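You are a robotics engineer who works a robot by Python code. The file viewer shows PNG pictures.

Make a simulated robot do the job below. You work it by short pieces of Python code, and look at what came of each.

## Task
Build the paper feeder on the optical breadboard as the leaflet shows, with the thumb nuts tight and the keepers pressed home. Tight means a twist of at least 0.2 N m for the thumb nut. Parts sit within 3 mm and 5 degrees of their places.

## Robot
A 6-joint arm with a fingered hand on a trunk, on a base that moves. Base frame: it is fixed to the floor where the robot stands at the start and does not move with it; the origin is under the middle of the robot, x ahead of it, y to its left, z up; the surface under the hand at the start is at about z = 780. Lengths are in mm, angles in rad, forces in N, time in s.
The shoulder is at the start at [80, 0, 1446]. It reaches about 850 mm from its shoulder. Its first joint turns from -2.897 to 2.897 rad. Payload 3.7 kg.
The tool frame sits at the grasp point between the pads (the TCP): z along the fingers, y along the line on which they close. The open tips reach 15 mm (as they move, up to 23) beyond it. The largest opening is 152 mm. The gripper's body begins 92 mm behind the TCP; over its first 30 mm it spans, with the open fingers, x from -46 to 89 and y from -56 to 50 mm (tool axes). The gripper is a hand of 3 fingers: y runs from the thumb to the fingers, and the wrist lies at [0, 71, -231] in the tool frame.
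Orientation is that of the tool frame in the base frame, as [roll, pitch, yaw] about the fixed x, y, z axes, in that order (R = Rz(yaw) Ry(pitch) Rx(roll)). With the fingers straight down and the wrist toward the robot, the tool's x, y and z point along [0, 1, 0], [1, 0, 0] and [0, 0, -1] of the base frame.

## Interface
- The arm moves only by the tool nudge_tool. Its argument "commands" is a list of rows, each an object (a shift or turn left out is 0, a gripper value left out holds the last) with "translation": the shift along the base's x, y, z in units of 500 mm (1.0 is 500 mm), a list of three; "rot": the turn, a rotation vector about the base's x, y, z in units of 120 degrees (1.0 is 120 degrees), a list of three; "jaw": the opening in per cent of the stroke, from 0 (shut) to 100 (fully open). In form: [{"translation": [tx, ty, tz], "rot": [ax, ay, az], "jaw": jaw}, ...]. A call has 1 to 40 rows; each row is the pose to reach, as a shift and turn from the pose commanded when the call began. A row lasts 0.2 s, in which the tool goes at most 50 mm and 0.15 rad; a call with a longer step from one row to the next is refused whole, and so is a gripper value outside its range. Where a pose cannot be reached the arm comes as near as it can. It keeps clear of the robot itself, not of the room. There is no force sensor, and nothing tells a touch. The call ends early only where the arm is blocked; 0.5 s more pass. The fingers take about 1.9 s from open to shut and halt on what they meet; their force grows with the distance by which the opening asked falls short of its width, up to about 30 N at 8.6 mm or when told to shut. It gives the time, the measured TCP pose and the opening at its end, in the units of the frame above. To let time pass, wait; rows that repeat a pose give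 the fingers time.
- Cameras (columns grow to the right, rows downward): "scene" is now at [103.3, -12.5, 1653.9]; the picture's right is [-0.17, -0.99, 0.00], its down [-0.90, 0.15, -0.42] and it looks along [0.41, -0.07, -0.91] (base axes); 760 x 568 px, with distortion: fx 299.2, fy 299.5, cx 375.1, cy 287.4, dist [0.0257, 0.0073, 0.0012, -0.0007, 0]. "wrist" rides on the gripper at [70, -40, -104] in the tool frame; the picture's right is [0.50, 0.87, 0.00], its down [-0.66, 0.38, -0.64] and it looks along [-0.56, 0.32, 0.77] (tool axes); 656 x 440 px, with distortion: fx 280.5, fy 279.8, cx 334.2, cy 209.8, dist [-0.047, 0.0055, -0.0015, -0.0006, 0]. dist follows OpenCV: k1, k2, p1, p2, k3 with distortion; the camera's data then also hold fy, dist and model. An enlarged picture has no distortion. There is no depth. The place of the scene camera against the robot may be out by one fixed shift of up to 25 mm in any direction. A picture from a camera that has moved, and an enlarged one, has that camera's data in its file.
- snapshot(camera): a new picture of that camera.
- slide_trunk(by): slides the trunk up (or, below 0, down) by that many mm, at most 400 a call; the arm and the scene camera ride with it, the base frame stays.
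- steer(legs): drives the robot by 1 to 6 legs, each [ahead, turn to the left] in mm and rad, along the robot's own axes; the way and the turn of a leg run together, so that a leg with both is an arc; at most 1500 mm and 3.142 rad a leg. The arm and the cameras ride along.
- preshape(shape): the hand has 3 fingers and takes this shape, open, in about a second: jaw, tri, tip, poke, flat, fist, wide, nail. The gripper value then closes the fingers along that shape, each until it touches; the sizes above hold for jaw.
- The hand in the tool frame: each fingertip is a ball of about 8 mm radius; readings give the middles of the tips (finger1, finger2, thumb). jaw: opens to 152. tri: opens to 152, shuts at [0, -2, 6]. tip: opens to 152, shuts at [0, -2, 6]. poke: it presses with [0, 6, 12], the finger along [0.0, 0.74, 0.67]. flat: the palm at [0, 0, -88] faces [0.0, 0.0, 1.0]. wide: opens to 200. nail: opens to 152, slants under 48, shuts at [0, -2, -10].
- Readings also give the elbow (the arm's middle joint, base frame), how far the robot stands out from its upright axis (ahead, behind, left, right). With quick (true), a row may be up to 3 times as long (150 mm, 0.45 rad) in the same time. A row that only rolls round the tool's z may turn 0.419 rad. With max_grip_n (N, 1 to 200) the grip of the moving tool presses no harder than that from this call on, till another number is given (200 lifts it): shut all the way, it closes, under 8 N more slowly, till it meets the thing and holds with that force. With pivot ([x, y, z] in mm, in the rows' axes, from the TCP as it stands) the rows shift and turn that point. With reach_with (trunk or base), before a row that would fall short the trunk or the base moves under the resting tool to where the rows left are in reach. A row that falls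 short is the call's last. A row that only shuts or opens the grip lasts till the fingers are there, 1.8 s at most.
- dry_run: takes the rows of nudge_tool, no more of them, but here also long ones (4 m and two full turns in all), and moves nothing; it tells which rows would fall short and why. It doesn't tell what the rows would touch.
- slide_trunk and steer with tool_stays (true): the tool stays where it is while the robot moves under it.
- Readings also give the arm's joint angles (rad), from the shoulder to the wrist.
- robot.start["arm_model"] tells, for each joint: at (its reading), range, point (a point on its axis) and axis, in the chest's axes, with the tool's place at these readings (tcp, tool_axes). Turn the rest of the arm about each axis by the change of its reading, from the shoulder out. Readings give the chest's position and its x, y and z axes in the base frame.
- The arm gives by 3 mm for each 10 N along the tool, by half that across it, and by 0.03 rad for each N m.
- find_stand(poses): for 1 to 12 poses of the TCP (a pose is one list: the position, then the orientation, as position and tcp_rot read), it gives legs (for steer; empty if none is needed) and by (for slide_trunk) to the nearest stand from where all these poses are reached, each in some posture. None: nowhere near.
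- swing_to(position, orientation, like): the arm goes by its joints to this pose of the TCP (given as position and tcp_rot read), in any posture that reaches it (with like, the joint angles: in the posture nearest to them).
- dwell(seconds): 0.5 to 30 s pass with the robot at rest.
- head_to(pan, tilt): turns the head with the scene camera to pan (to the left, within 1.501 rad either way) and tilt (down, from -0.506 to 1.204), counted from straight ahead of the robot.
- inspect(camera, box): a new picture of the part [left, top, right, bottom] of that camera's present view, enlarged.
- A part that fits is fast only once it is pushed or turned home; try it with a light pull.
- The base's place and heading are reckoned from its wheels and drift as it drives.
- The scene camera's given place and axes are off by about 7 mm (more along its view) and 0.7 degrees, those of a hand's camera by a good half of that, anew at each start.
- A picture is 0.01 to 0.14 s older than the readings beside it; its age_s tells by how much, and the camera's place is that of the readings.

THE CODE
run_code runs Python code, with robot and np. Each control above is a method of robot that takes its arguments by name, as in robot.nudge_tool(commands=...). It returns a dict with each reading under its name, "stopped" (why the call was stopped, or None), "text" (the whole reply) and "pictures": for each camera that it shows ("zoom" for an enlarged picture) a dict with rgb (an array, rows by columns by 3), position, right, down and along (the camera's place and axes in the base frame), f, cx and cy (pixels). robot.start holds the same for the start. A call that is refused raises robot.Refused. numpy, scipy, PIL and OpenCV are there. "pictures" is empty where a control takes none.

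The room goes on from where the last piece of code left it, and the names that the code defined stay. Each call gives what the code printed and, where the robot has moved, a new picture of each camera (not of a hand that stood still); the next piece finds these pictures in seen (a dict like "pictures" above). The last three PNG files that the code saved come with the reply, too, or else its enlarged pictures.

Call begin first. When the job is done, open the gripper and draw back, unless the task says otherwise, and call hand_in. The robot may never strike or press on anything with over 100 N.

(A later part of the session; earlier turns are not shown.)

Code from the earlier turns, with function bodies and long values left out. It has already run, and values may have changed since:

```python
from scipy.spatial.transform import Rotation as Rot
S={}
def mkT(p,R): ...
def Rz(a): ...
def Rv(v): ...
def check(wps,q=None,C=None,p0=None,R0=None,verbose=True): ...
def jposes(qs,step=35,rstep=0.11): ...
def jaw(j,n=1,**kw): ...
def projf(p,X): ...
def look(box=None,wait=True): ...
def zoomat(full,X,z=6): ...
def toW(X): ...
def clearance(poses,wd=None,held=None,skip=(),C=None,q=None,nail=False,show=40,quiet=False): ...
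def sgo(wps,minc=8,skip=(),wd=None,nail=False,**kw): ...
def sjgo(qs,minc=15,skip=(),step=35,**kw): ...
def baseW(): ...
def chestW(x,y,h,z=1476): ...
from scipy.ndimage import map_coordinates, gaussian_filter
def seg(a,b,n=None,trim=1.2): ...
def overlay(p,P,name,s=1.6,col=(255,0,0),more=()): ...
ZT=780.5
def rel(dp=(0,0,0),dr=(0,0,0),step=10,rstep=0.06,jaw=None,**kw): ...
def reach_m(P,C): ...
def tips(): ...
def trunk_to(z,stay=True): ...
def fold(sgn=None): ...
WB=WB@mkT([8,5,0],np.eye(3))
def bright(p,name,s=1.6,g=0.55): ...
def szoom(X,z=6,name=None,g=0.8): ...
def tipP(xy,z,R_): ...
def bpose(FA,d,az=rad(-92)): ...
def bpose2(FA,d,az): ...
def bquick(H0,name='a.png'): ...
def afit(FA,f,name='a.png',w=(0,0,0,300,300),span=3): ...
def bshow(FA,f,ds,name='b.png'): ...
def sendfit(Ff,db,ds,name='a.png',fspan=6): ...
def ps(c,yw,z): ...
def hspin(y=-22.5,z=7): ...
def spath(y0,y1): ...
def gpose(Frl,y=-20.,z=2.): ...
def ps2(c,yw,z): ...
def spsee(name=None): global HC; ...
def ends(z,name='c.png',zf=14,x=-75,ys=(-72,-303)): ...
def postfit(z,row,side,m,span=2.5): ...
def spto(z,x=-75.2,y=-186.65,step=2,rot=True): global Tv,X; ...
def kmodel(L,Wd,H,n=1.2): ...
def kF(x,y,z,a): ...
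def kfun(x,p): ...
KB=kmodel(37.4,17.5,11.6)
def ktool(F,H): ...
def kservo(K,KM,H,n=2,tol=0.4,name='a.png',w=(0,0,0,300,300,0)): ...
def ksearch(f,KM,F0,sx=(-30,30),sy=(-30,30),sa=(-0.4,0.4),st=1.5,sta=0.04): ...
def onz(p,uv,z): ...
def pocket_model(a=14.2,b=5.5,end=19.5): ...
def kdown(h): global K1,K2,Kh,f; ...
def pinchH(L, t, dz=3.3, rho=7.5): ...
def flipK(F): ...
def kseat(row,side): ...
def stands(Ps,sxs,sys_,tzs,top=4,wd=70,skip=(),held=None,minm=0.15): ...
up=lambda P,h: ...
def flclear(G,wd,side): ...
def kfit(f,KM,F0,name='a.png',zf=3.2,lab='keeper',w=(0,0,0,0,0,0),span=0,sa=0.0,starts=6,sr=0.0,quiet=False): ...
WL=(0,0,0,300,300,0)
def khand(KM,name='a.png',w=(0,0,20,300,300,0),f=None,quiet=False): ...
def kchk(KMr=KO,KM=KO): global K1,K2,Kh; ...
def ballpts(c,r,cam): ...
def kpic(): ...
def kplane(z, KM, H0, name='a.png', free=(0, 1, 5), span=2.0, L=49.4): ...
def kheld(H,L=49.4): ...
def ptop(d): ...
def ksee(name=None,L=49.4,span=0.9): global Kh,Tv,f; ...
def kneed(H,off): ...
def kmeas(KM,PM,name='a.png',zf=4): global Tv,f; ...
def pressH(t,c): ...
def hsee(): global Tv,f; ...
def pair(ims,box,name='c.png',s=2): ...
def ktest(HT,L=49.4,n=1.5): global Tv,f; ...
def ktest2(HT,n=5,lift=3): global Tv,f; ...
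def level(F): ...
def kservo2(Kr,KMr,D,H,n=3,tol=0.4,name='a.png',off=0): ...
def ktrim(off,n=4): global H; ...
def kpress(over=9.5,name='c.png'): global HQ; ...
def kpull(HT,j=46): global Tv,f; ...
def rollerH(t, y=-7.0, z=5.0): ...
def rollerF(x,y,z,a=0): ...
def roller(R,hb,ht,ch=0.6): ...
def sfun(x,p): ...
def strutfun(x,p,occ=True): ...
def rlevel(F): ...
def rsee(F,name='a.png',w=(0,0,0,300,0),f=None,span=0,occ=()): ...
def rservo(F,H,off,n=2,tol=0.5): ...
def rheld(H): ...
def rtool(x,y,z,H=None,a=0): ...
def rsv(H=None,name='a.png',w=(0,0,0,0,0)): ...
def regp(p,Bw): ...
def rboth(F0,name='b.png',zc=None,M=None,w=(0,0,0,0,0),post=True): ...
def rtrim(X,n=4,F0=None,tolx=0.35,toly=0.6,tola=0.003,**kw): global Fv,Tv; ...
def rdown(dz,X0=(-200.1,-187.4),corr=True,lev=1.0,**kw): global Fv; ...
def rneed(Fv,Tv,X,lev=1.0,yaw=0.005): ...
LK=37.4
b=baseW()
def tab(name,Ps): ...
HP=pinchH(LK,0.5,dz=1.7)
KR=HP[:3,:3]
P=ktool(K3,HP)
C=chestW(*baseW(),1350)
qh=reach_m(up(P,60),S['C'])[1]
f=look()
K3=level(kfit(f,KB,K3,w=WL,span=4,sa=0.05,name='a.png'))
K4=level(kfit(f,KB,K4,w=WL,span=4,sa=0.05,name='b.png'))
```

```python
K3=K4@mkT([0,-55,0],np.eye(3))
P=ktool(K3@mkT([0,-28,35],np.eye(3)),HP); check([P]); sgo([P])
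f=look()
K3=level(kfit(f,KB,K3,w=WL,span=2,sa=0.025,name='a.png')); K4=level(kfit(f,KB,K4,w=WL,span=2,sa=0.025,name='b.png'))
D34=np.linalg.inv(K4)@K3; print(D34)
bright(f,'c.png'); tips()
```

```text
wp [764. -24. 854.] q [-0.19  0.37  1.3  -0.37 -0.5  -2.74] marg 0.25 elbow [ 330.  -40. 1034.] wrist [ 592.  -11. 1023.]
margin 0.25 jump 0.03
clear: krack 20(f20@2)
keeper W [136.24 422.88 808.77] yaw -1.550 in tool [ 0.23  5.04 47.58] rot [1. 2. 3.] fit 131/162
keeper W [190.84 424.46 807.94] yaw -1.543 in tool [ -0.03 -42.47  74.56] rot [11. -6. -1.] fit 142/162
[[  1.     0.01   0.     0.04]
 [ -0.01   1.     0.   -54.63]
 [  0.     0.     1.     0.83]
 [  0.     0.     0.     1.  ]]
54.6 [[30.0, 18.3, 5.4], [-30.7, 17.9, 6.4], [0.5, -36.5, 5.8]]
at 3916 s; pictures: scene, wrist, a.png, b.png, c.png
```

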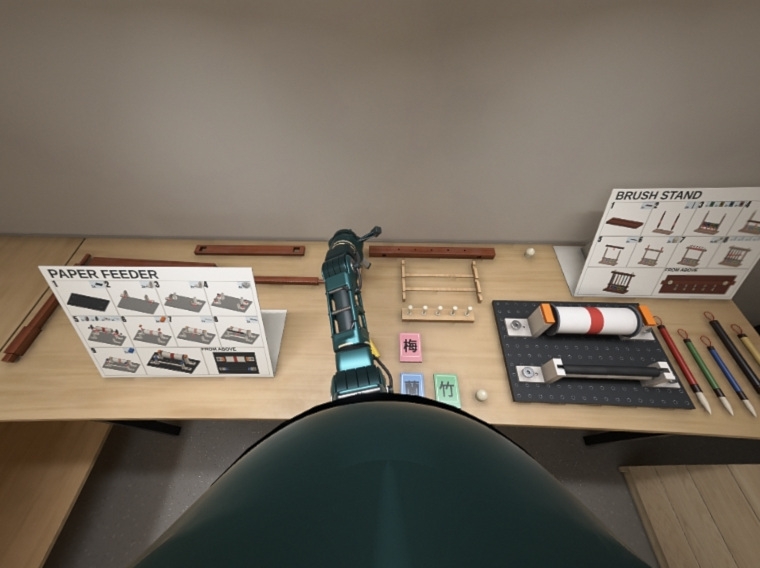

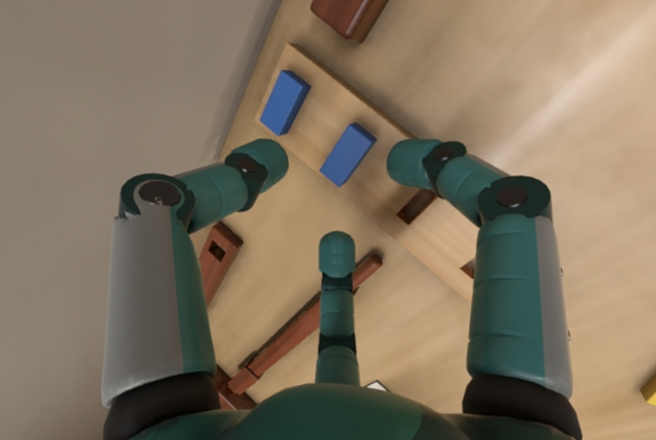

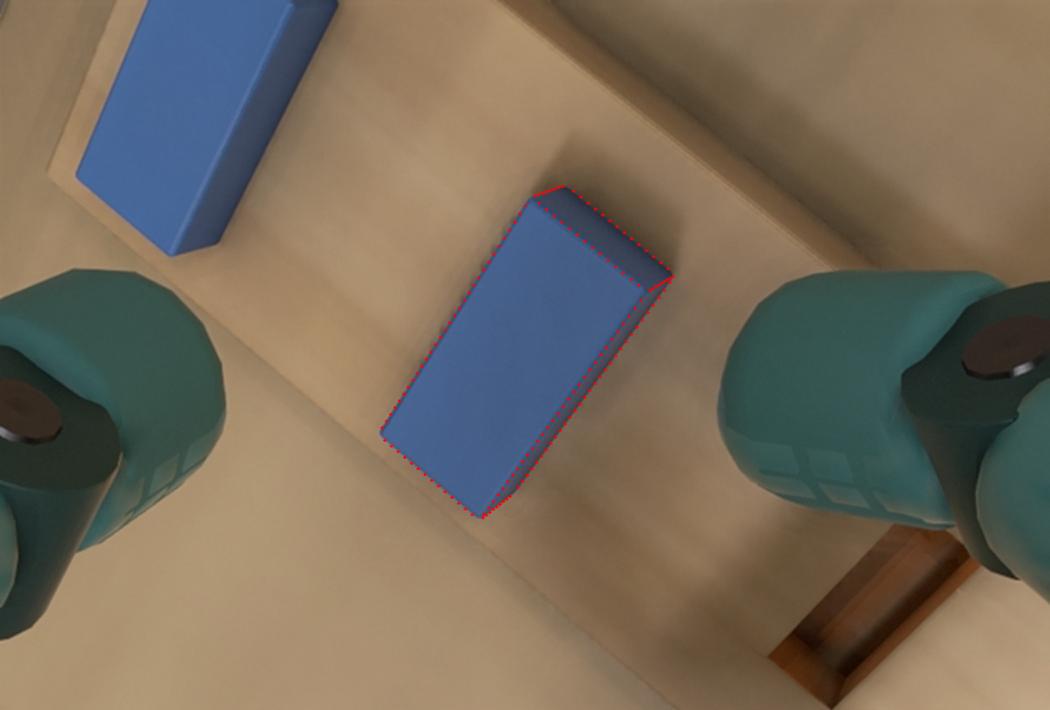

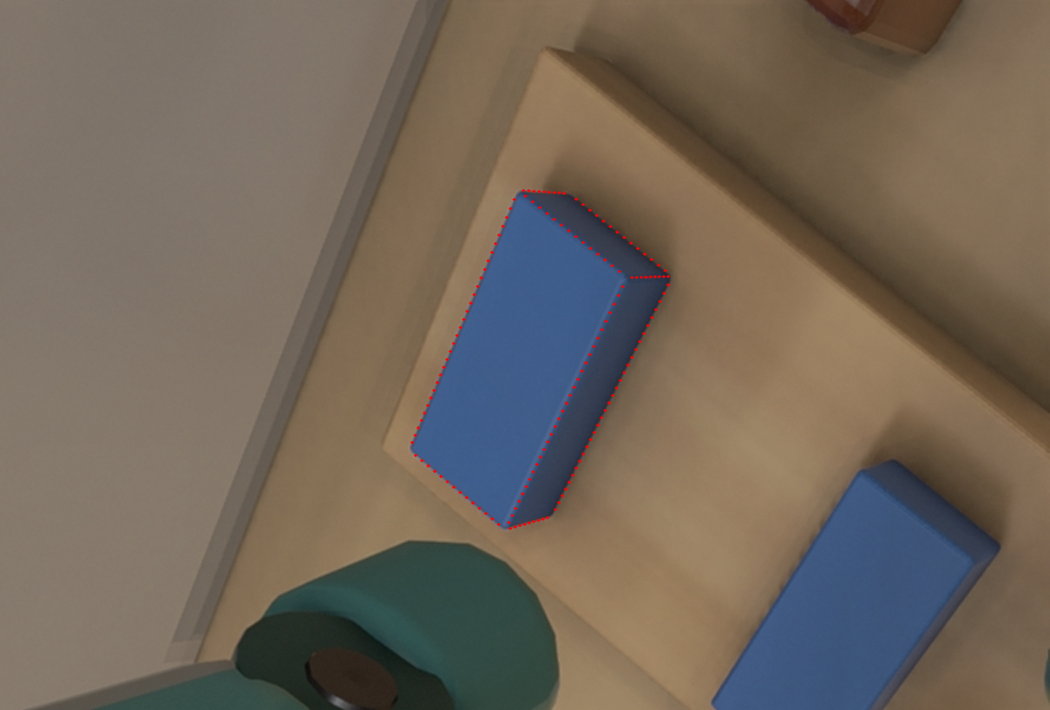

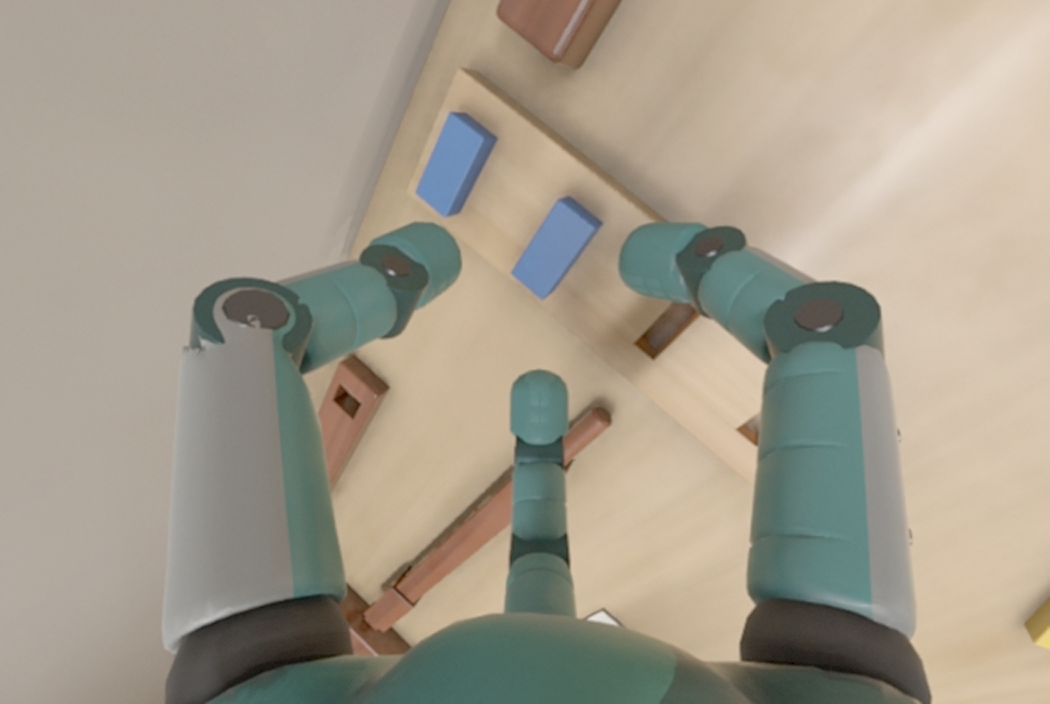

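```python
for u,zz in (((449,0),ZT),((352,258),ZT),((557,62),808),((498,15),808),((578,68),ZT),((465,68),796.5),((408,192),796.5)):
    print(u,toW(onz(f,np.array(u)/1.6,zz)))
D34=mkT([0,-54.8,0],Rz(-0.004))
K3=K4@D34
T=K3@mkT([0,0,16],np.eye(3))@np.linalg.inv(HP); dp=T[:3,3]-f['Tt'][:3,3]; dr=Rot.from_matrix(T[:3,:3]@f['Tt'][:3,:3].T).as_rotvec(); print(dp,dr)
rel(dp*[1,1,0.3],dr,step=10); rel(dp*[0,0,0.7],step=6)
robot.dwell(seconds=0.5)
K4,f=kservo2(K4,KB,D34,HP,n=2,off=16)
K3=kfit(f,KB,K4@D34,w=WL,name='b.png')
```

```text
(449, 0) [237.64 379.5  780.5 ]
(352, 258) [234.14 520.46 780.5 ]
(557, 62) [172.17 369.13 808.  ]
(498, 15) [198.84 369.14 808.  ]
(578, 68) [174.9  369.48 780.5 ]
(465, 68) [208.58 392.69 796.5 ]
(408, 192) [208.91 452.2  796.5 ]
[ 28.57  -2.45 -18.16] [-0.  0. -0.]
ref [190.67 424.66 807.62] err [-1.71  0.28 -0.2 ] [-0.  0. -4.]
ref [190.82 424.59 807.9 ] err [ 0.29  0.3  -0.12] [ 0.  1. -3.]
keeper W [136.53 421.48 810.67] yaw -1.543 in tool [ 1.37 20.08 16.56] rot [-1. -1. -2.] fit 80/123
at 3919 s; pictures: scene, wrist, a.png, b.png
```

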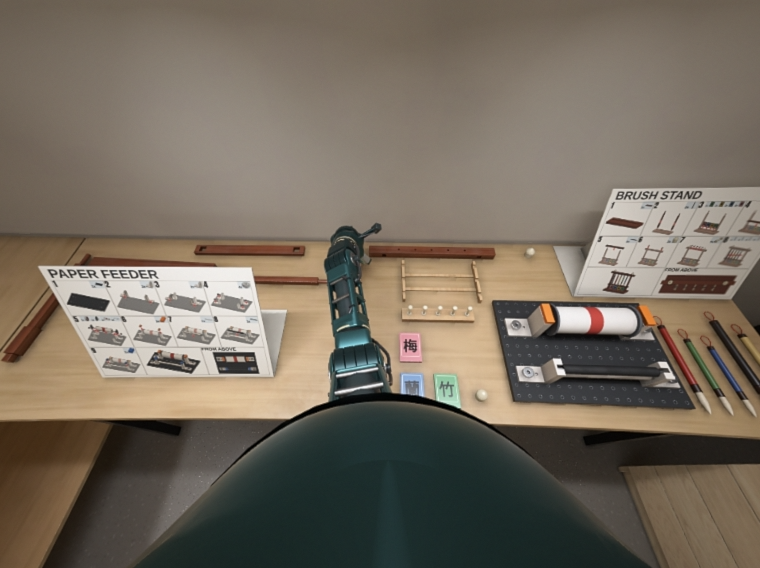

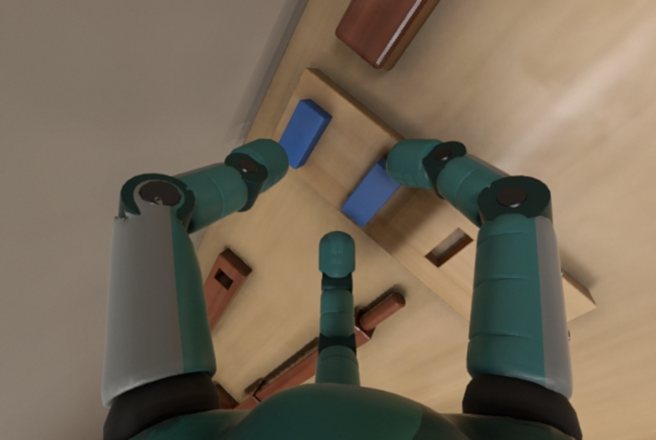

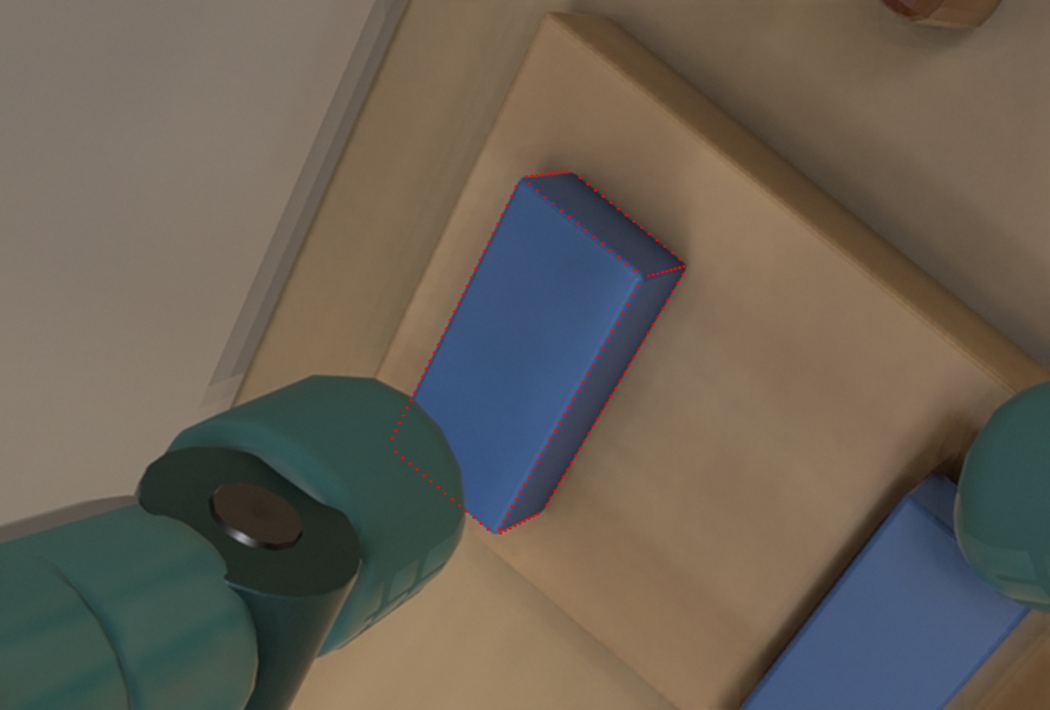

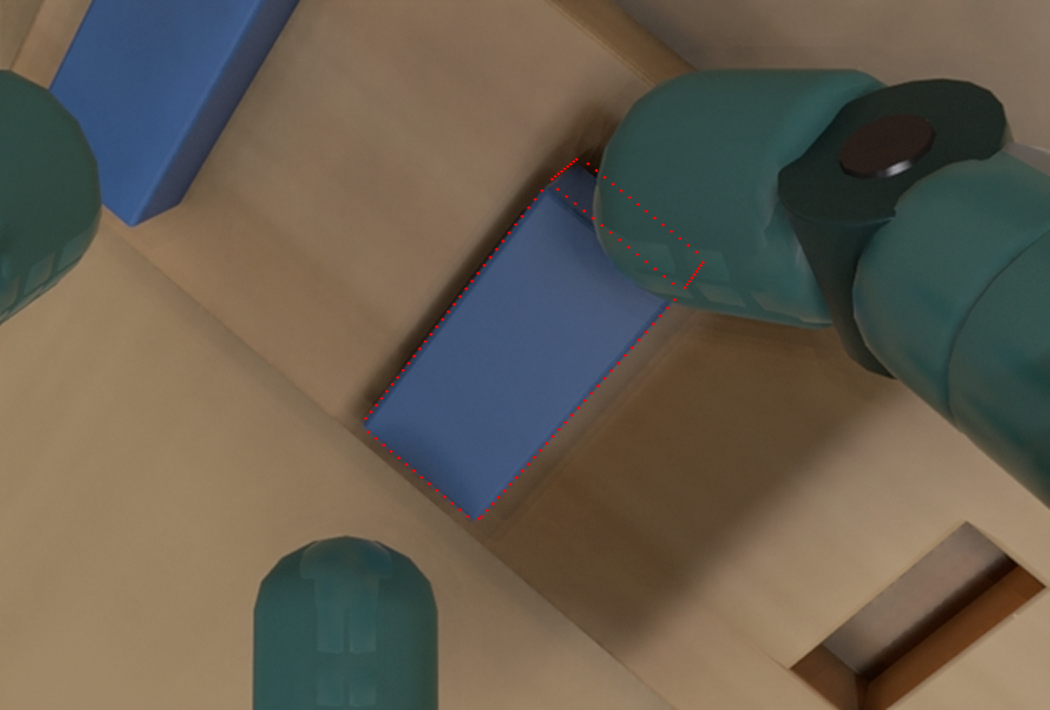

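```python
K4r=K4.copy()
rel([0,0,-10],step=3)
K4,f=kservo2(K4,KB,D34,HP,n=1,off=6)
print('kin',toW((f['Tt']@HP)[:3,3]),'target',toW((K4r@D34)[:3,3]))
```

```text
ref [190.59 424.36 808.28] err [ 1.42 -0.76 -0.43] [ 1.  1. -1.]
ref [190.18 423.84 807.98] err [ 0.35 -0.82 -0.58] [-0.  0. -0.]
kin [135.05 423.12 814.55] target [136.04 423.16 807.9 ]
at 3922 s; pictures: scene, wrist, a.png
```

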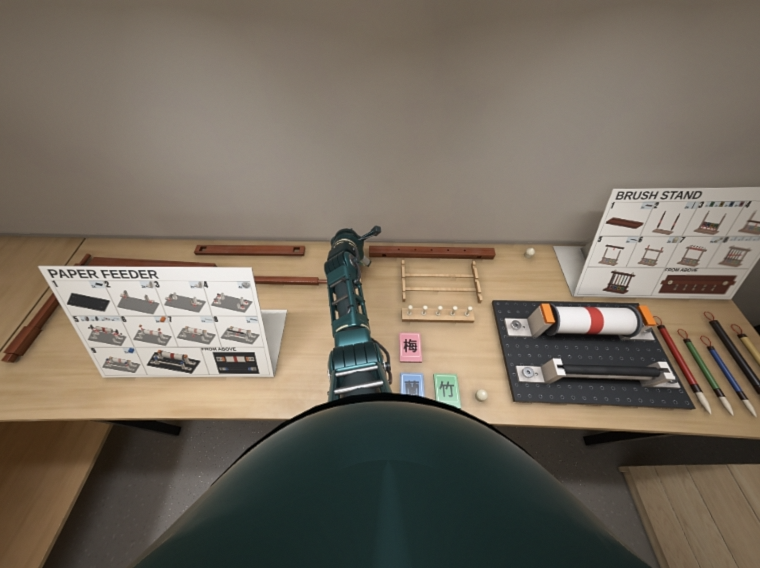

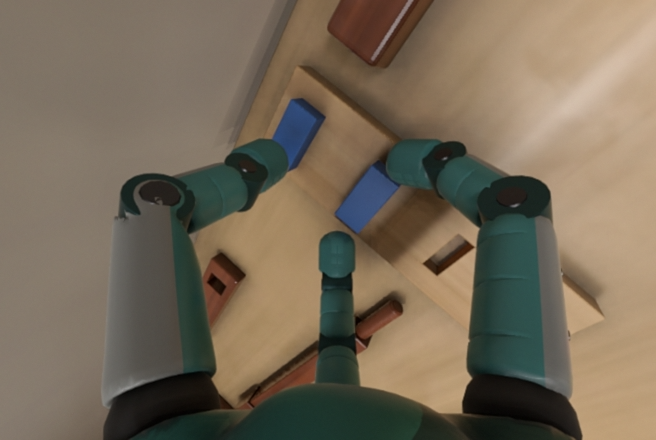

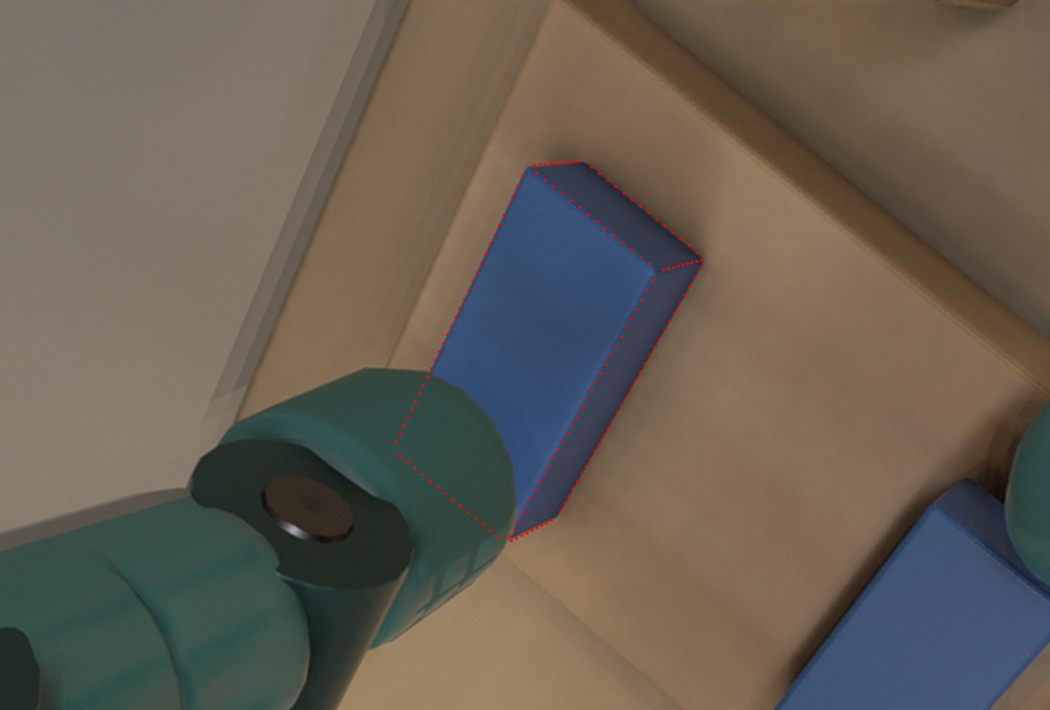

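```python
rel(WB[:3,:3]@[0.5,-0.6,-6.3],step=2)
K4,f=kservo2(K4,KB,D34,HP,n=2,off=0.2,tol=0.5)
print('kin',toW((f['Tt']@HP)[:3,3]),'target',toW((K4r@D34)[:3,3]))
Kpre=np.linalg.inv(f['Tt'])@K4@D34; print(Kpre)
z=zoomat(f,(K4@D34)[:3,3],3.8); Hq=kplane(z,KB,Kpre,name='b.png',L=LK); tips()
```

```text
ref [190.74 424.41 807.91] err [-0.03 -0.21 -0.67] [-1.  2.  2.]
ref [190.65 424.59 808.17] err [-1.06  0.57 -0.41] [-2.  1. -5.]
ref [190.79 424.79 808.62] err [ 0.09  0.6  -0.13] [ 1.  1. -5.]
kin [135.93 422.83 808.94] target [136.04 423.16 807.9 ]
[[ 1.    0.01  0.   -0.65]
 [ 0.   -0.88 -0.48 14.38]
 [-0.    0.48 -0.88  4.83]
 [ 0.    0.    0.    1.  ]]
in hand [-0.7  13.77  5.17] shift [-0.05, 0.7, 0.0]
55.0 [[31.2, 17.9, 6.1], [-30.0, 18.0, 6.1], [0.5, -36.5, 5.8]]
at 3925 s; pictures: scene, wrist, a.png, b.png
```

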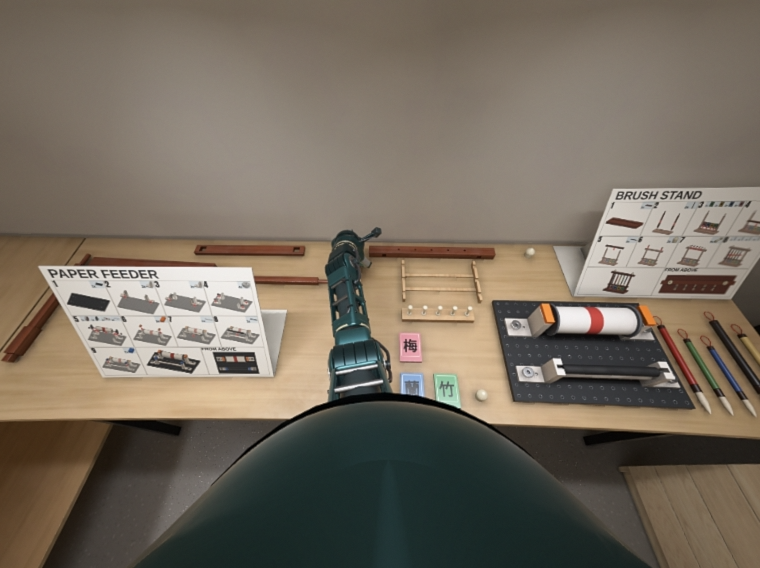

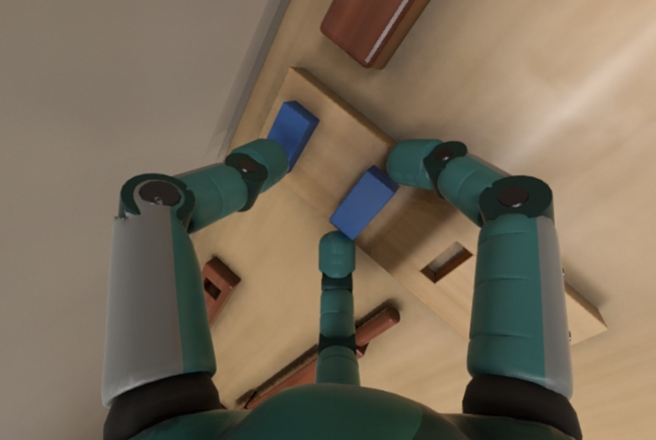

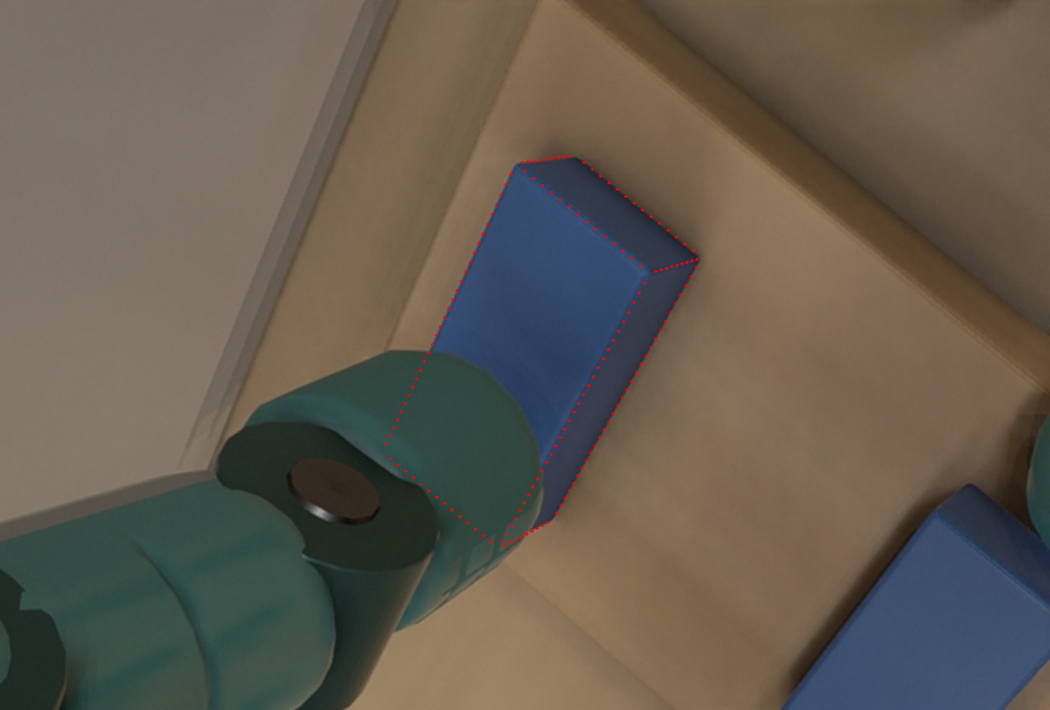

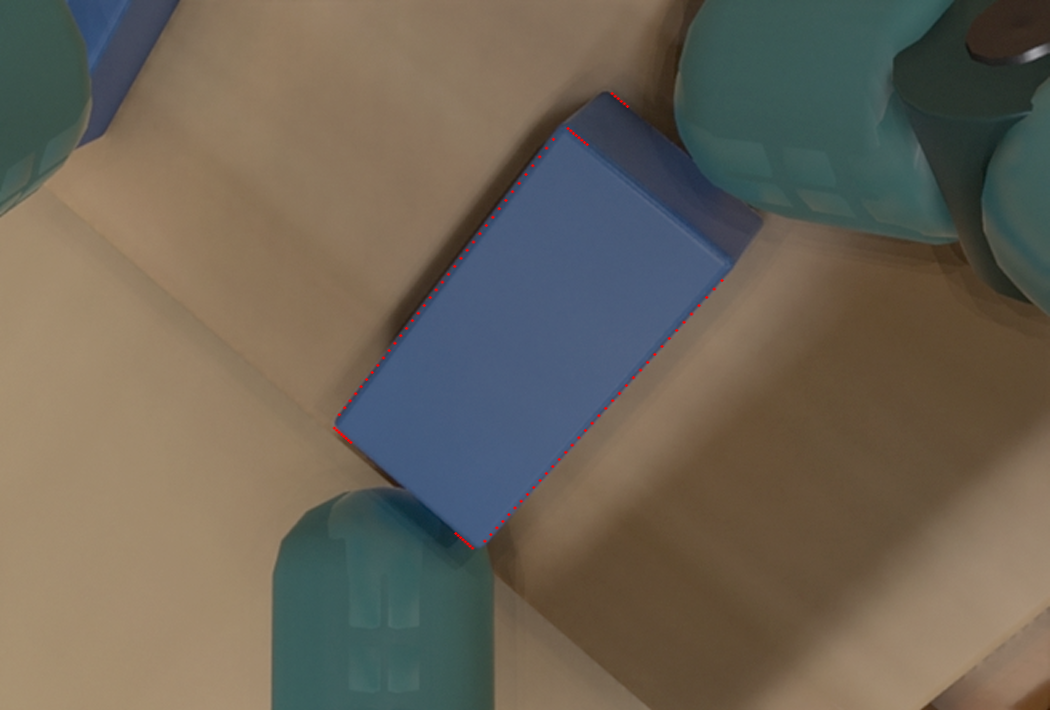

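```python
Kpre=Hq.copy()
jaw(0,2,max_grip_n=7); tips(); jaw(0,2); tips()
f=look(); z=zoomat(f,(f['Tt']@Kpre)[:3,3],3.8); Kh=kplane(z,KB,Kpre,name='b.png',L=LK)
Ka=kfit(f,KB,K4,w=WL,name=None)
rel([0,0,4],step=1)
f=look(); z=zoomat(f,(f['Tt']@Kpre)[:3,3],3.8); Kh2=kplane(z,KB,Kh,name='c.png',L=LK)
Ka=kfit(f,KB,K4,w=WL,name='a.png',span=1.8); tips()
```

```text
21.3 [[24.9, 14.0, 5.1], [-25.8, 14.6, 5.2], [0.5, -1.0, 2.6]]
21.3 [[24.9, 14.0, 5.1], [-25.8, 14.6, 5.2], [0.5, -1.0, 2.6]]
in hand [-1.34 12.76  5.72] shift [-0.65, 1.15, 0.03]
keeper W [191.3  425.24 807.64] yaw -1.545 in tool [ -0.85 -34.01  30.86] rot [ 1. -1. -0.] fit 134/162
in hand [-1.39 12.8   5.7 ] shift [-0.05, -0.05, 0.0]
keeper W [190.48 424.86 807.72] yaw -1.545 in tool [ -0.7  -32.04  34.1 ] rot [ 1. -1. -1.] fit 136/162
21.3 [[24.9, 14.0, 5.1], [-25.8, 14.6, 5.2], [0.5, -1.0, 2.6]]
at 3933 s; pictures: scene, wrist, b.png, c.png, a.png
```

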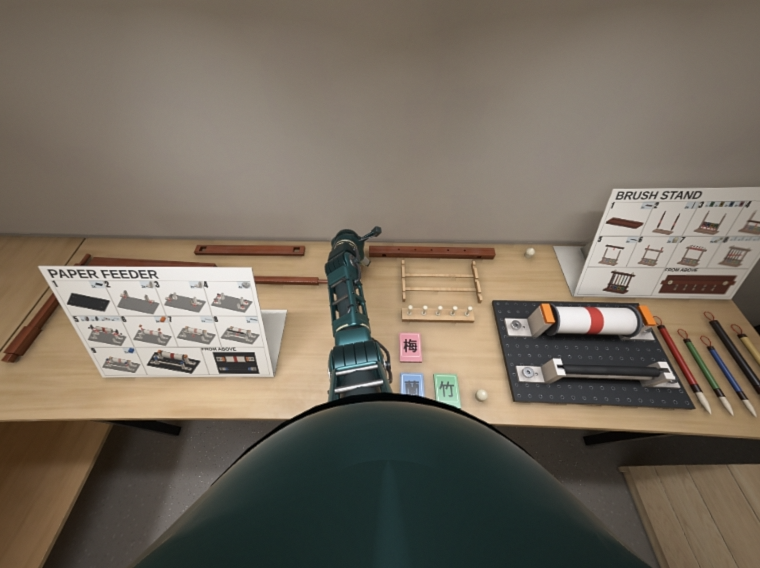

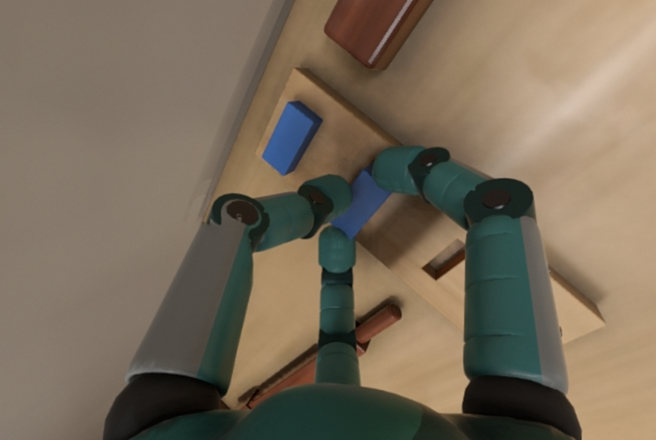

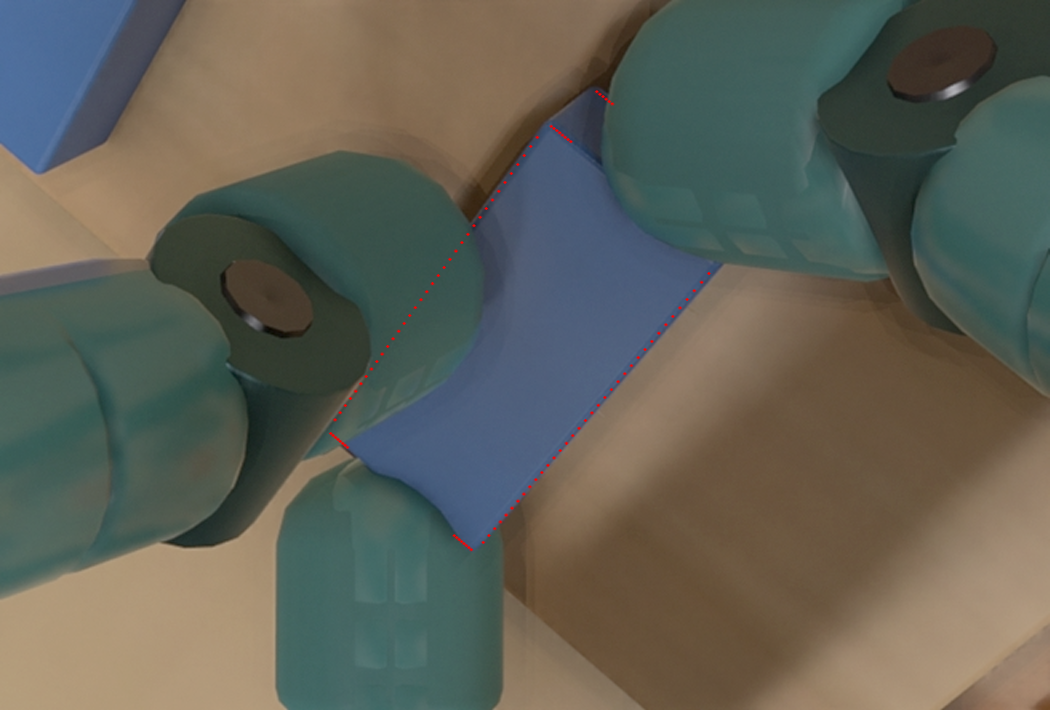

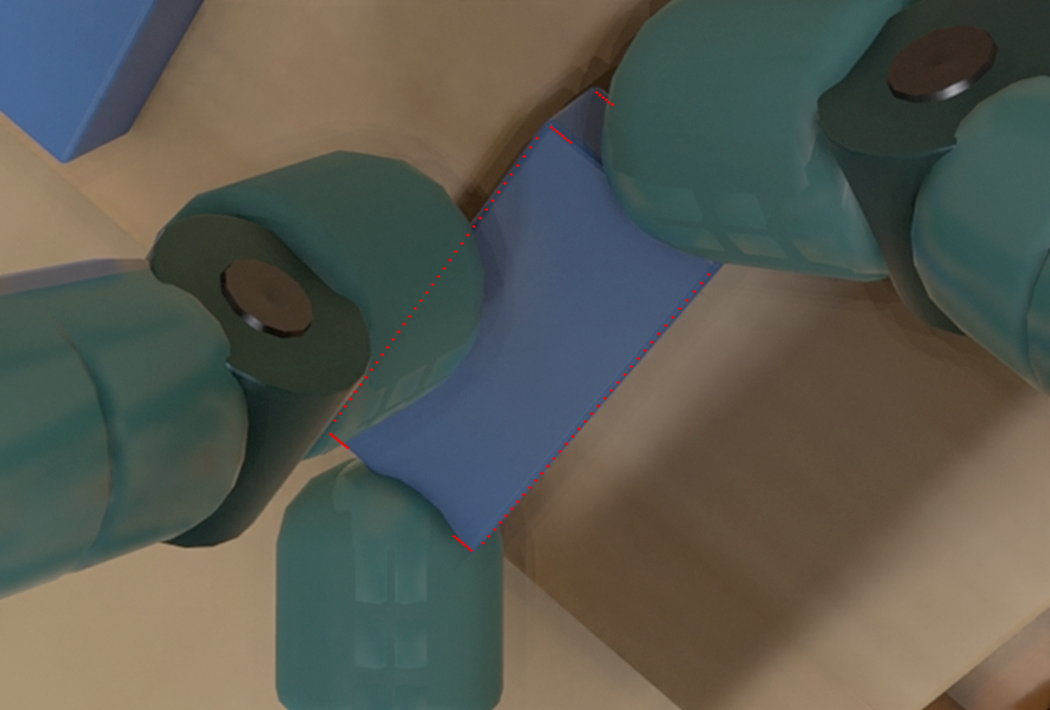

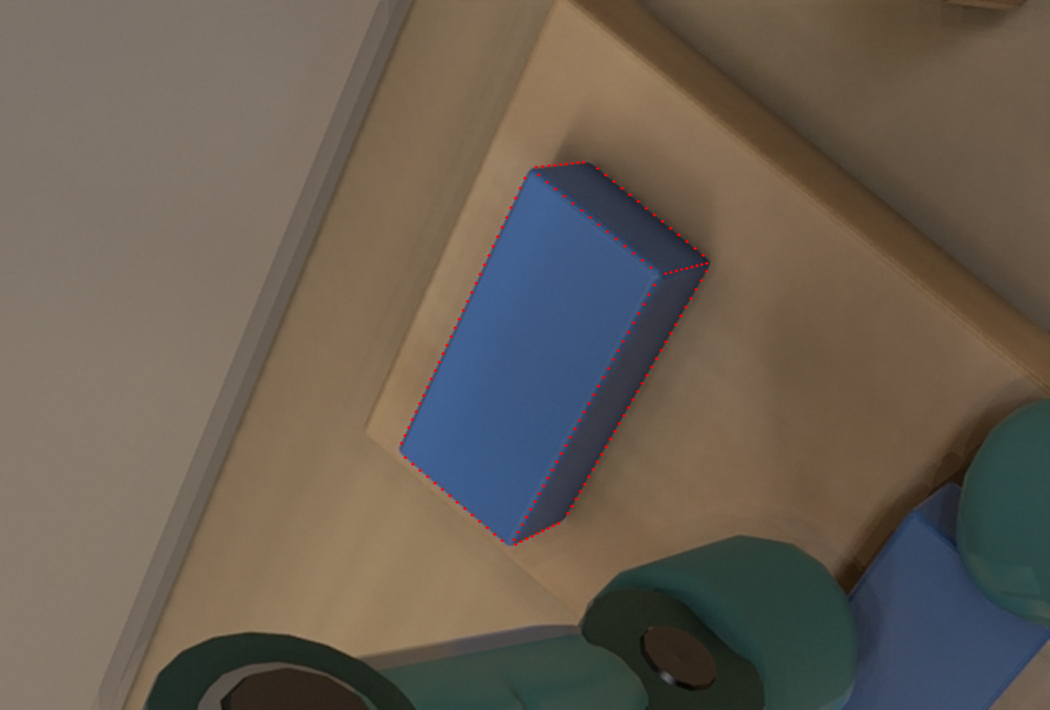

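```python
rel([0,0,10],step=2); rel([0,0,26],step=6)
f=look(); z=zoomat(f,(f['Tt']@Kpre)[:3,3],3.8); Kh3=kplane(z,KB,Kh2,name='c.png',L=LK)
Ka=kfit(f,KB,K4,w=WL,name=None,span=1.8); tips()
z6=zoomat(f,(f['Tt']@Kpre)[:3,3],5); bright(z6,'b.png',g=0.7)
```

```text
in hand [-1.29 12.85  5.68] shift [0.1, -0.05, 0.0]
keeper W [191.47 424.74 808.04] yaw -1.545 in tool [ -1.25 -15.82  65.3 ] rot [ 0. -2. -2.] fit 138/162
21.3 [[24.9, 14.0, 5.1], [-25.8, 14.6, 5.2], [0.5, -1.0, 2.6]]
at 3937 s; pictures: scene, wrist, c.png, b.png
```

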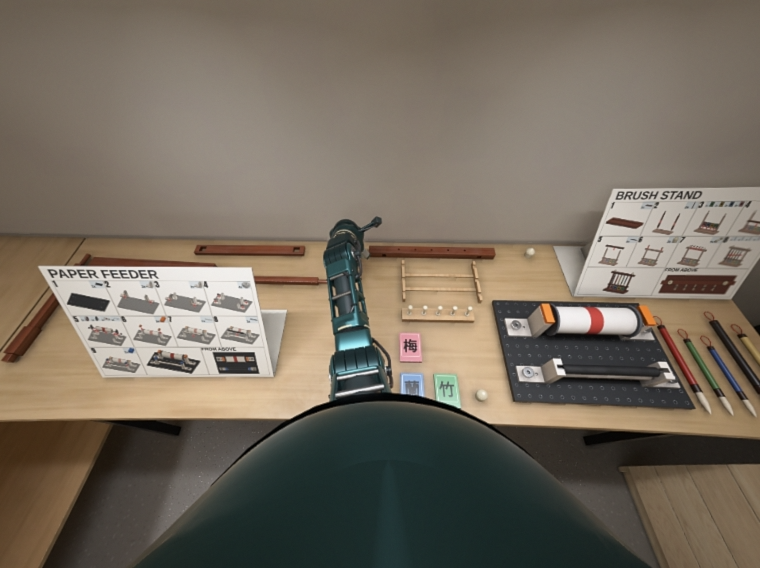

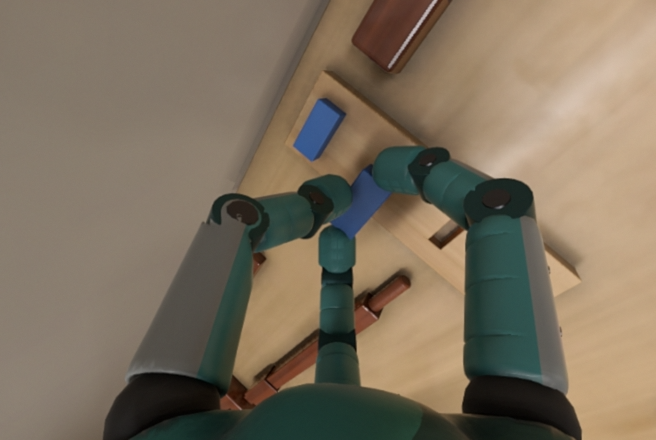

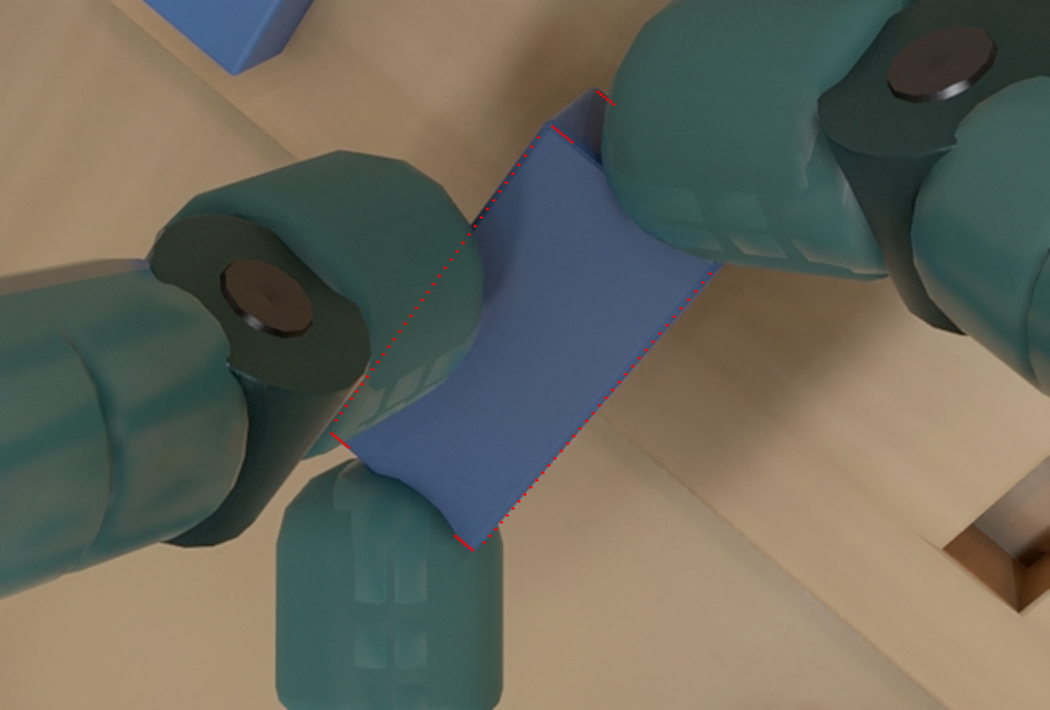

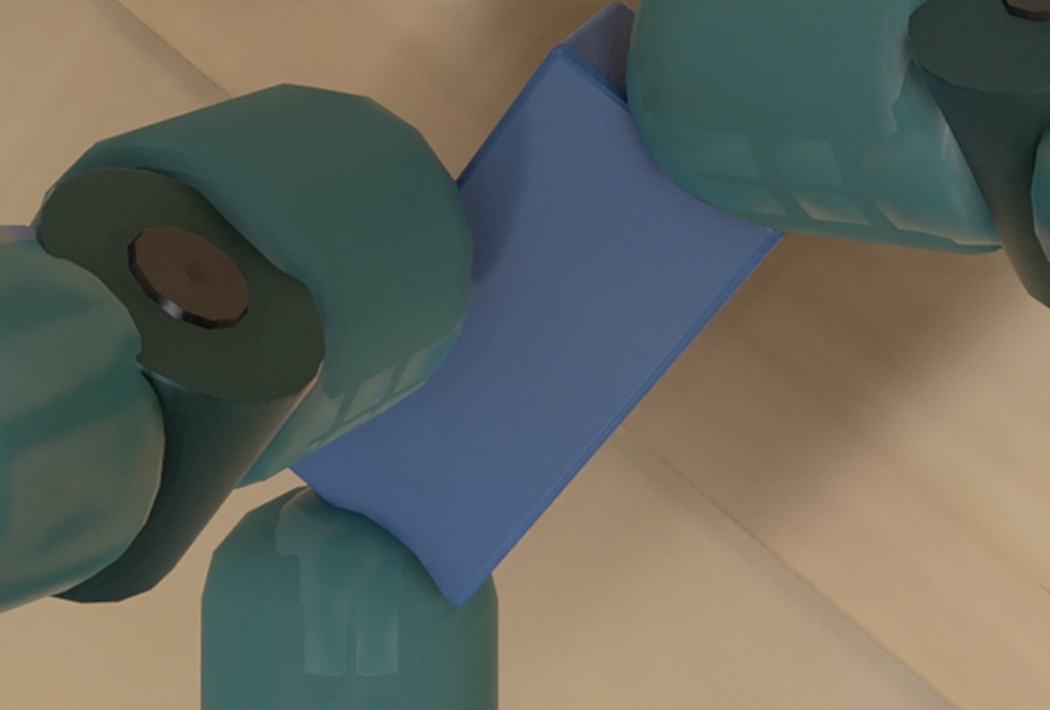

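```python
from scipy.optimize import least_squares
def kblue(z,H0,name='a.png',free=(0,1,5),L=37.4,quiet=False):
    F0=z['Tt']@H0; l=L/2; w=8.75
    E=[(seg((-l+4,-w,0),(l-3,-w,0),30,trim=0),(0,-1,0)),(seg((7,w,0),(l-1.5,w,0),12,trim=0),(0,1,0)),(seg((l,w,-2),(l,w,-10),8,trim=0),(0,1,0)),
       (seg((l,w-1,-11.8),(l,w-2,-11.8),4,trim=0),(1,0,0)),(seg((-l,-w+1,0),(-l,-w+2.5,0),5,trim=0),(-1,0,0)),(seg((-l,w-2.5,0),(-l,w-4.2,0),5,trim=0),(-1,0,0))]
    P=np.vstack([e[0][0] for e in E]); Tn=np.vstack([e[0][1] for e in E]); O=np.vstack([np.tile(e[1],(len(e[0][0]),1)) for e in E]).astype(float); gi=np.concatenate([[i]*len(e[0][0]) for i,e in enumerate(E)])
    c=gaussian_filter(z['rgb'].astype(float),(0.7,0.7,0)); bl=(c[...,2]-c[...,1])
    def un(x): y=np.zeros(6); y[list(free)]=x; return F0@mkT(y[:3],Rv(y[3:]))
    x=np.zeros(len(free))
    for it in range(3):
        F=un(x); Pw=P@F[:3,:3].T+F[:3,3]; u=projf(z,Pw); t=projf(z,Pw+Tn@F[:3,:3].T*0.2)-u; t/=np.linalg.norm(t,axis=1)[:,None]; n=np.c_[-t[:,1],t[:,0]]
        o=projf(z,Pw+O@F[:3,:3].T*0.2)-u; n*=np.sign((n*o).sum(1))[:,None]
        s=np.arange(-10,10.01,0.25); Q=u[:,None]+n[:,None]*s[None,:,None]; pr=map_coordinates(bl,[Q[...,1],Q[...,0]],order=1,mode='nearest')
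        g=pr[:,:-4]-pr[:,4:]; i=g.argmax(1); ok=(g.max(1)>3.5); m=u+n*s[2:-2][i][:,None]
        res=lambda x: np.r_[((projf(z,P@un(x)[:3,:3].T+un(x)[:3,3])-m)*n).sum(1)[ok],x*0.01]
        x=least_squares(res,x,loss='cauchy',f_scale=1.0,x_scale='jac').x
    r=res(x)[:-len(x)]; F=un(x)
    if name: q=dict(z); q['rgb']=(255*(z['rgb']/255.)**0.7).astype(np.uint8); overlay(q,P@F[:3,:3].T+F[:3,3],name)
    H=np.linalg.inv(z['Tt'])@F
    if not quiet: print('in hand',H[:3,3],'rot',(Rot.from_matrix(KR.T@H[:3,:3]).as_rotvec()*1000).round(),'res',[round(float(r[gi[ok]==k].mean()),1) if (gi[ok]==k).any() else None for k in range(6)])
    return H
Kh=kblue(z,Kh3); Kh=kblue(z,Kh); kblue(z,Kh,name=None,free=(0,1,2,5)); kblue(z,Kh,name=None,free=(0,1,3,5))
S['held']=kheld(Kh,LK); Ks=kseat(-200,'R')
```

```text
in hand [-1.39 12.78  5.71] rot [-1.  1. 34.] res [-1.5, -0.9, 0.0, -2.6, 0.1, -0.2]
in hand [-1.39 12.78  5.71] rot [-1.  1. 34.] res [-1.5, -0.9, -0.0, -2.5, 0.1, -0.3]
in hand [ 0.56 11.49  3.22] rot [-1.  1. 13.] res [-0.1, -1.2, 0.6, 4.5, 2.2, -0.1]
in hand [-1.36 12.8   5.7 ] rot [ 8.  1. 32.] res [-1.3, -1.2, -0.0, -2.4, -0.2, -0.3]
at 3937 s; pictures: a.png
```

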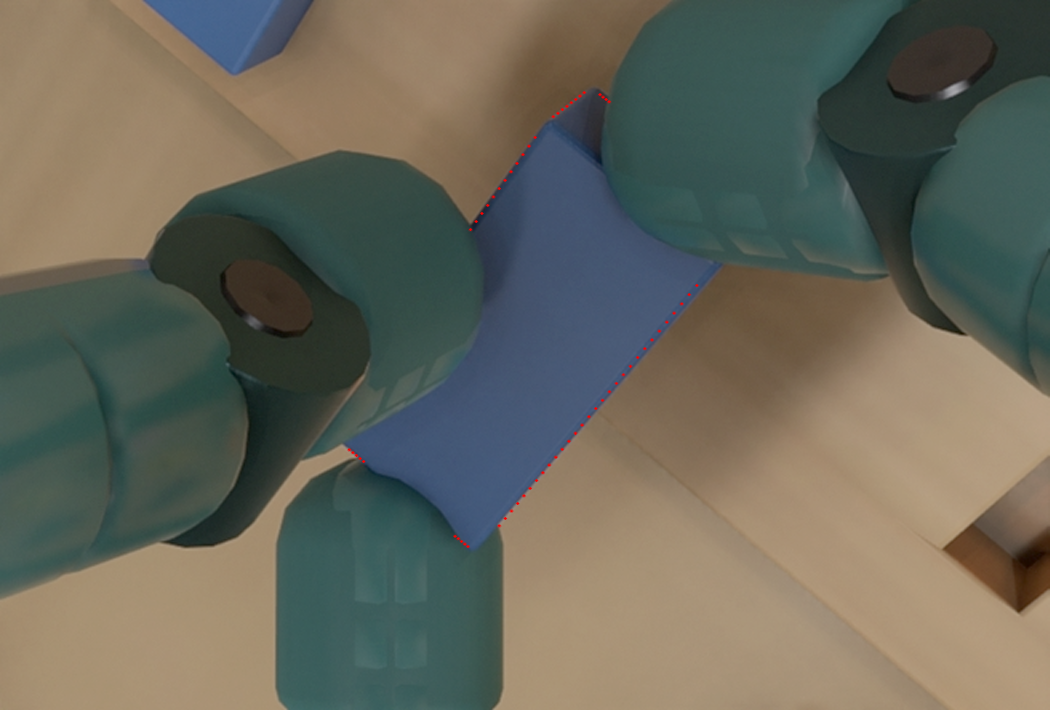

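```python
Kmid=kF(-130,120,1010,-2.4); Pm=ktool(Kmid,Kh); qm_=reach_m(Pm,S['C'])[1]; print(qm_, reach_m(Pm,S['C'])[0])
P1=(S['p']+[0,0,35],S['R']); q1=reach_m(P1,S['C'])[1]; print(q1)
c=clearance(jposes([q1,qm_],15,0.08),held=S['held'],show=70)
print([toW(p[0]).round().tolist() for p in jposes([q1,qm_],80,0.5)])
C2=S['C'].copy(); C2[2,3]=1280
for h in (0,20,60): print(h,reach_m(up(ktool(Ks,Kh),h),C2))
```

```text
[ 0.38  0.06  0.    2.44 -0.48 -1.37 -2.84] 0.13037004519292905
[-0.18  0.46  0.    1.29 -0.31 -0.57 -2.82]
clear: krack 25(held@0), table 55(held@0), bar1 56(f10@0), wall 58(th2@0)
[[147.0, 423.0, 893.0], [135.0, 369.0, 909.0], [116.0, 317.0, 926.0], [89.0, 269.0, 943.0], [56.0, 225.0, 960.0], [17.0, 187.0, 976.0], [-27.0, 155.0, 992.0], [-75.0, 130.0, 1007.0], [-125.0, 113.0, 1021.0]]
0 (np.float64(0.48205681661407473), array([ 1.07,  0.82,  0.  ,  0.83, -0.85, -0.71, -2.2 ]))
20 (np.float64(0.5600143174924915), array([ 1.07,  0.82,  0.  ,  0.91, -0.79, -0.76, -2.29]))
60 (np.float64(0.5876980570001109), array([ 1.07,  0.84,  0.  ,  1.03, -0.71, -0.86, -2.41]))
at 3937 s; pictures: none, as the robot has not moved
```

```python
Kmid=kF(-130,100,1000,-2.85); Pm=ktool(Kmid,Kh); qm_=reach_m(Pm,S['C'])[1]; print(qm_)
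sgo([P1],step=12); sjgo([qm_],step=25)
f=look(); z=zoomat(f,(f['Tt']@Kh)[:3,3],3.8); H=kblue(z,Kh,name=None)
szoom((f['Tt']@Kh)[:3,3],10,'b.png')
trunk_to(1280,False); print(toW(S['p']))
qh=reach_m(up(ktool(Ks,Kh),70),S['C'])[1]
print([toW(p[0]).round().tolist() for p in jposes([qh],80,0.5)])
c=clearance(jposes([qh],15,0.08),held=S['held'],show=70)
```

```text
[ 0.26  0.18  0.    2.22 -0.96 -1.54 -2.5 ]
clear: krack 25(held@0)
clear: 
in hand [-1.33 12.63  5.79] rot [-1.  1. 32.] res [-1.2, -0.8, -0.0, -2.2, 0.4, -0.5]
[-128.54   91.41  952.  ]
[[-110.0, 45.0, 950.0], [-98.0, -4.0, 949.0], [-95.0, -56.0, 949.0], [-100.0, -110.0, 950.0], [-113.0, -163.0, 951.0], [-134.0, -216.0, 954.0], [-164.0, -265.0, 958.0], [-202.0, -310.0, 962.0]]
clear: flA 19(held@14), kTL 23(held@12), roll 26(held@15), TL 35(held@12), shaft 46(held@13), flB 50(held@26), SR 59(held@30), black 62(held@29), kTR 69(held@27)
at 3944 s; pictures: scene, wrist, b.png
```

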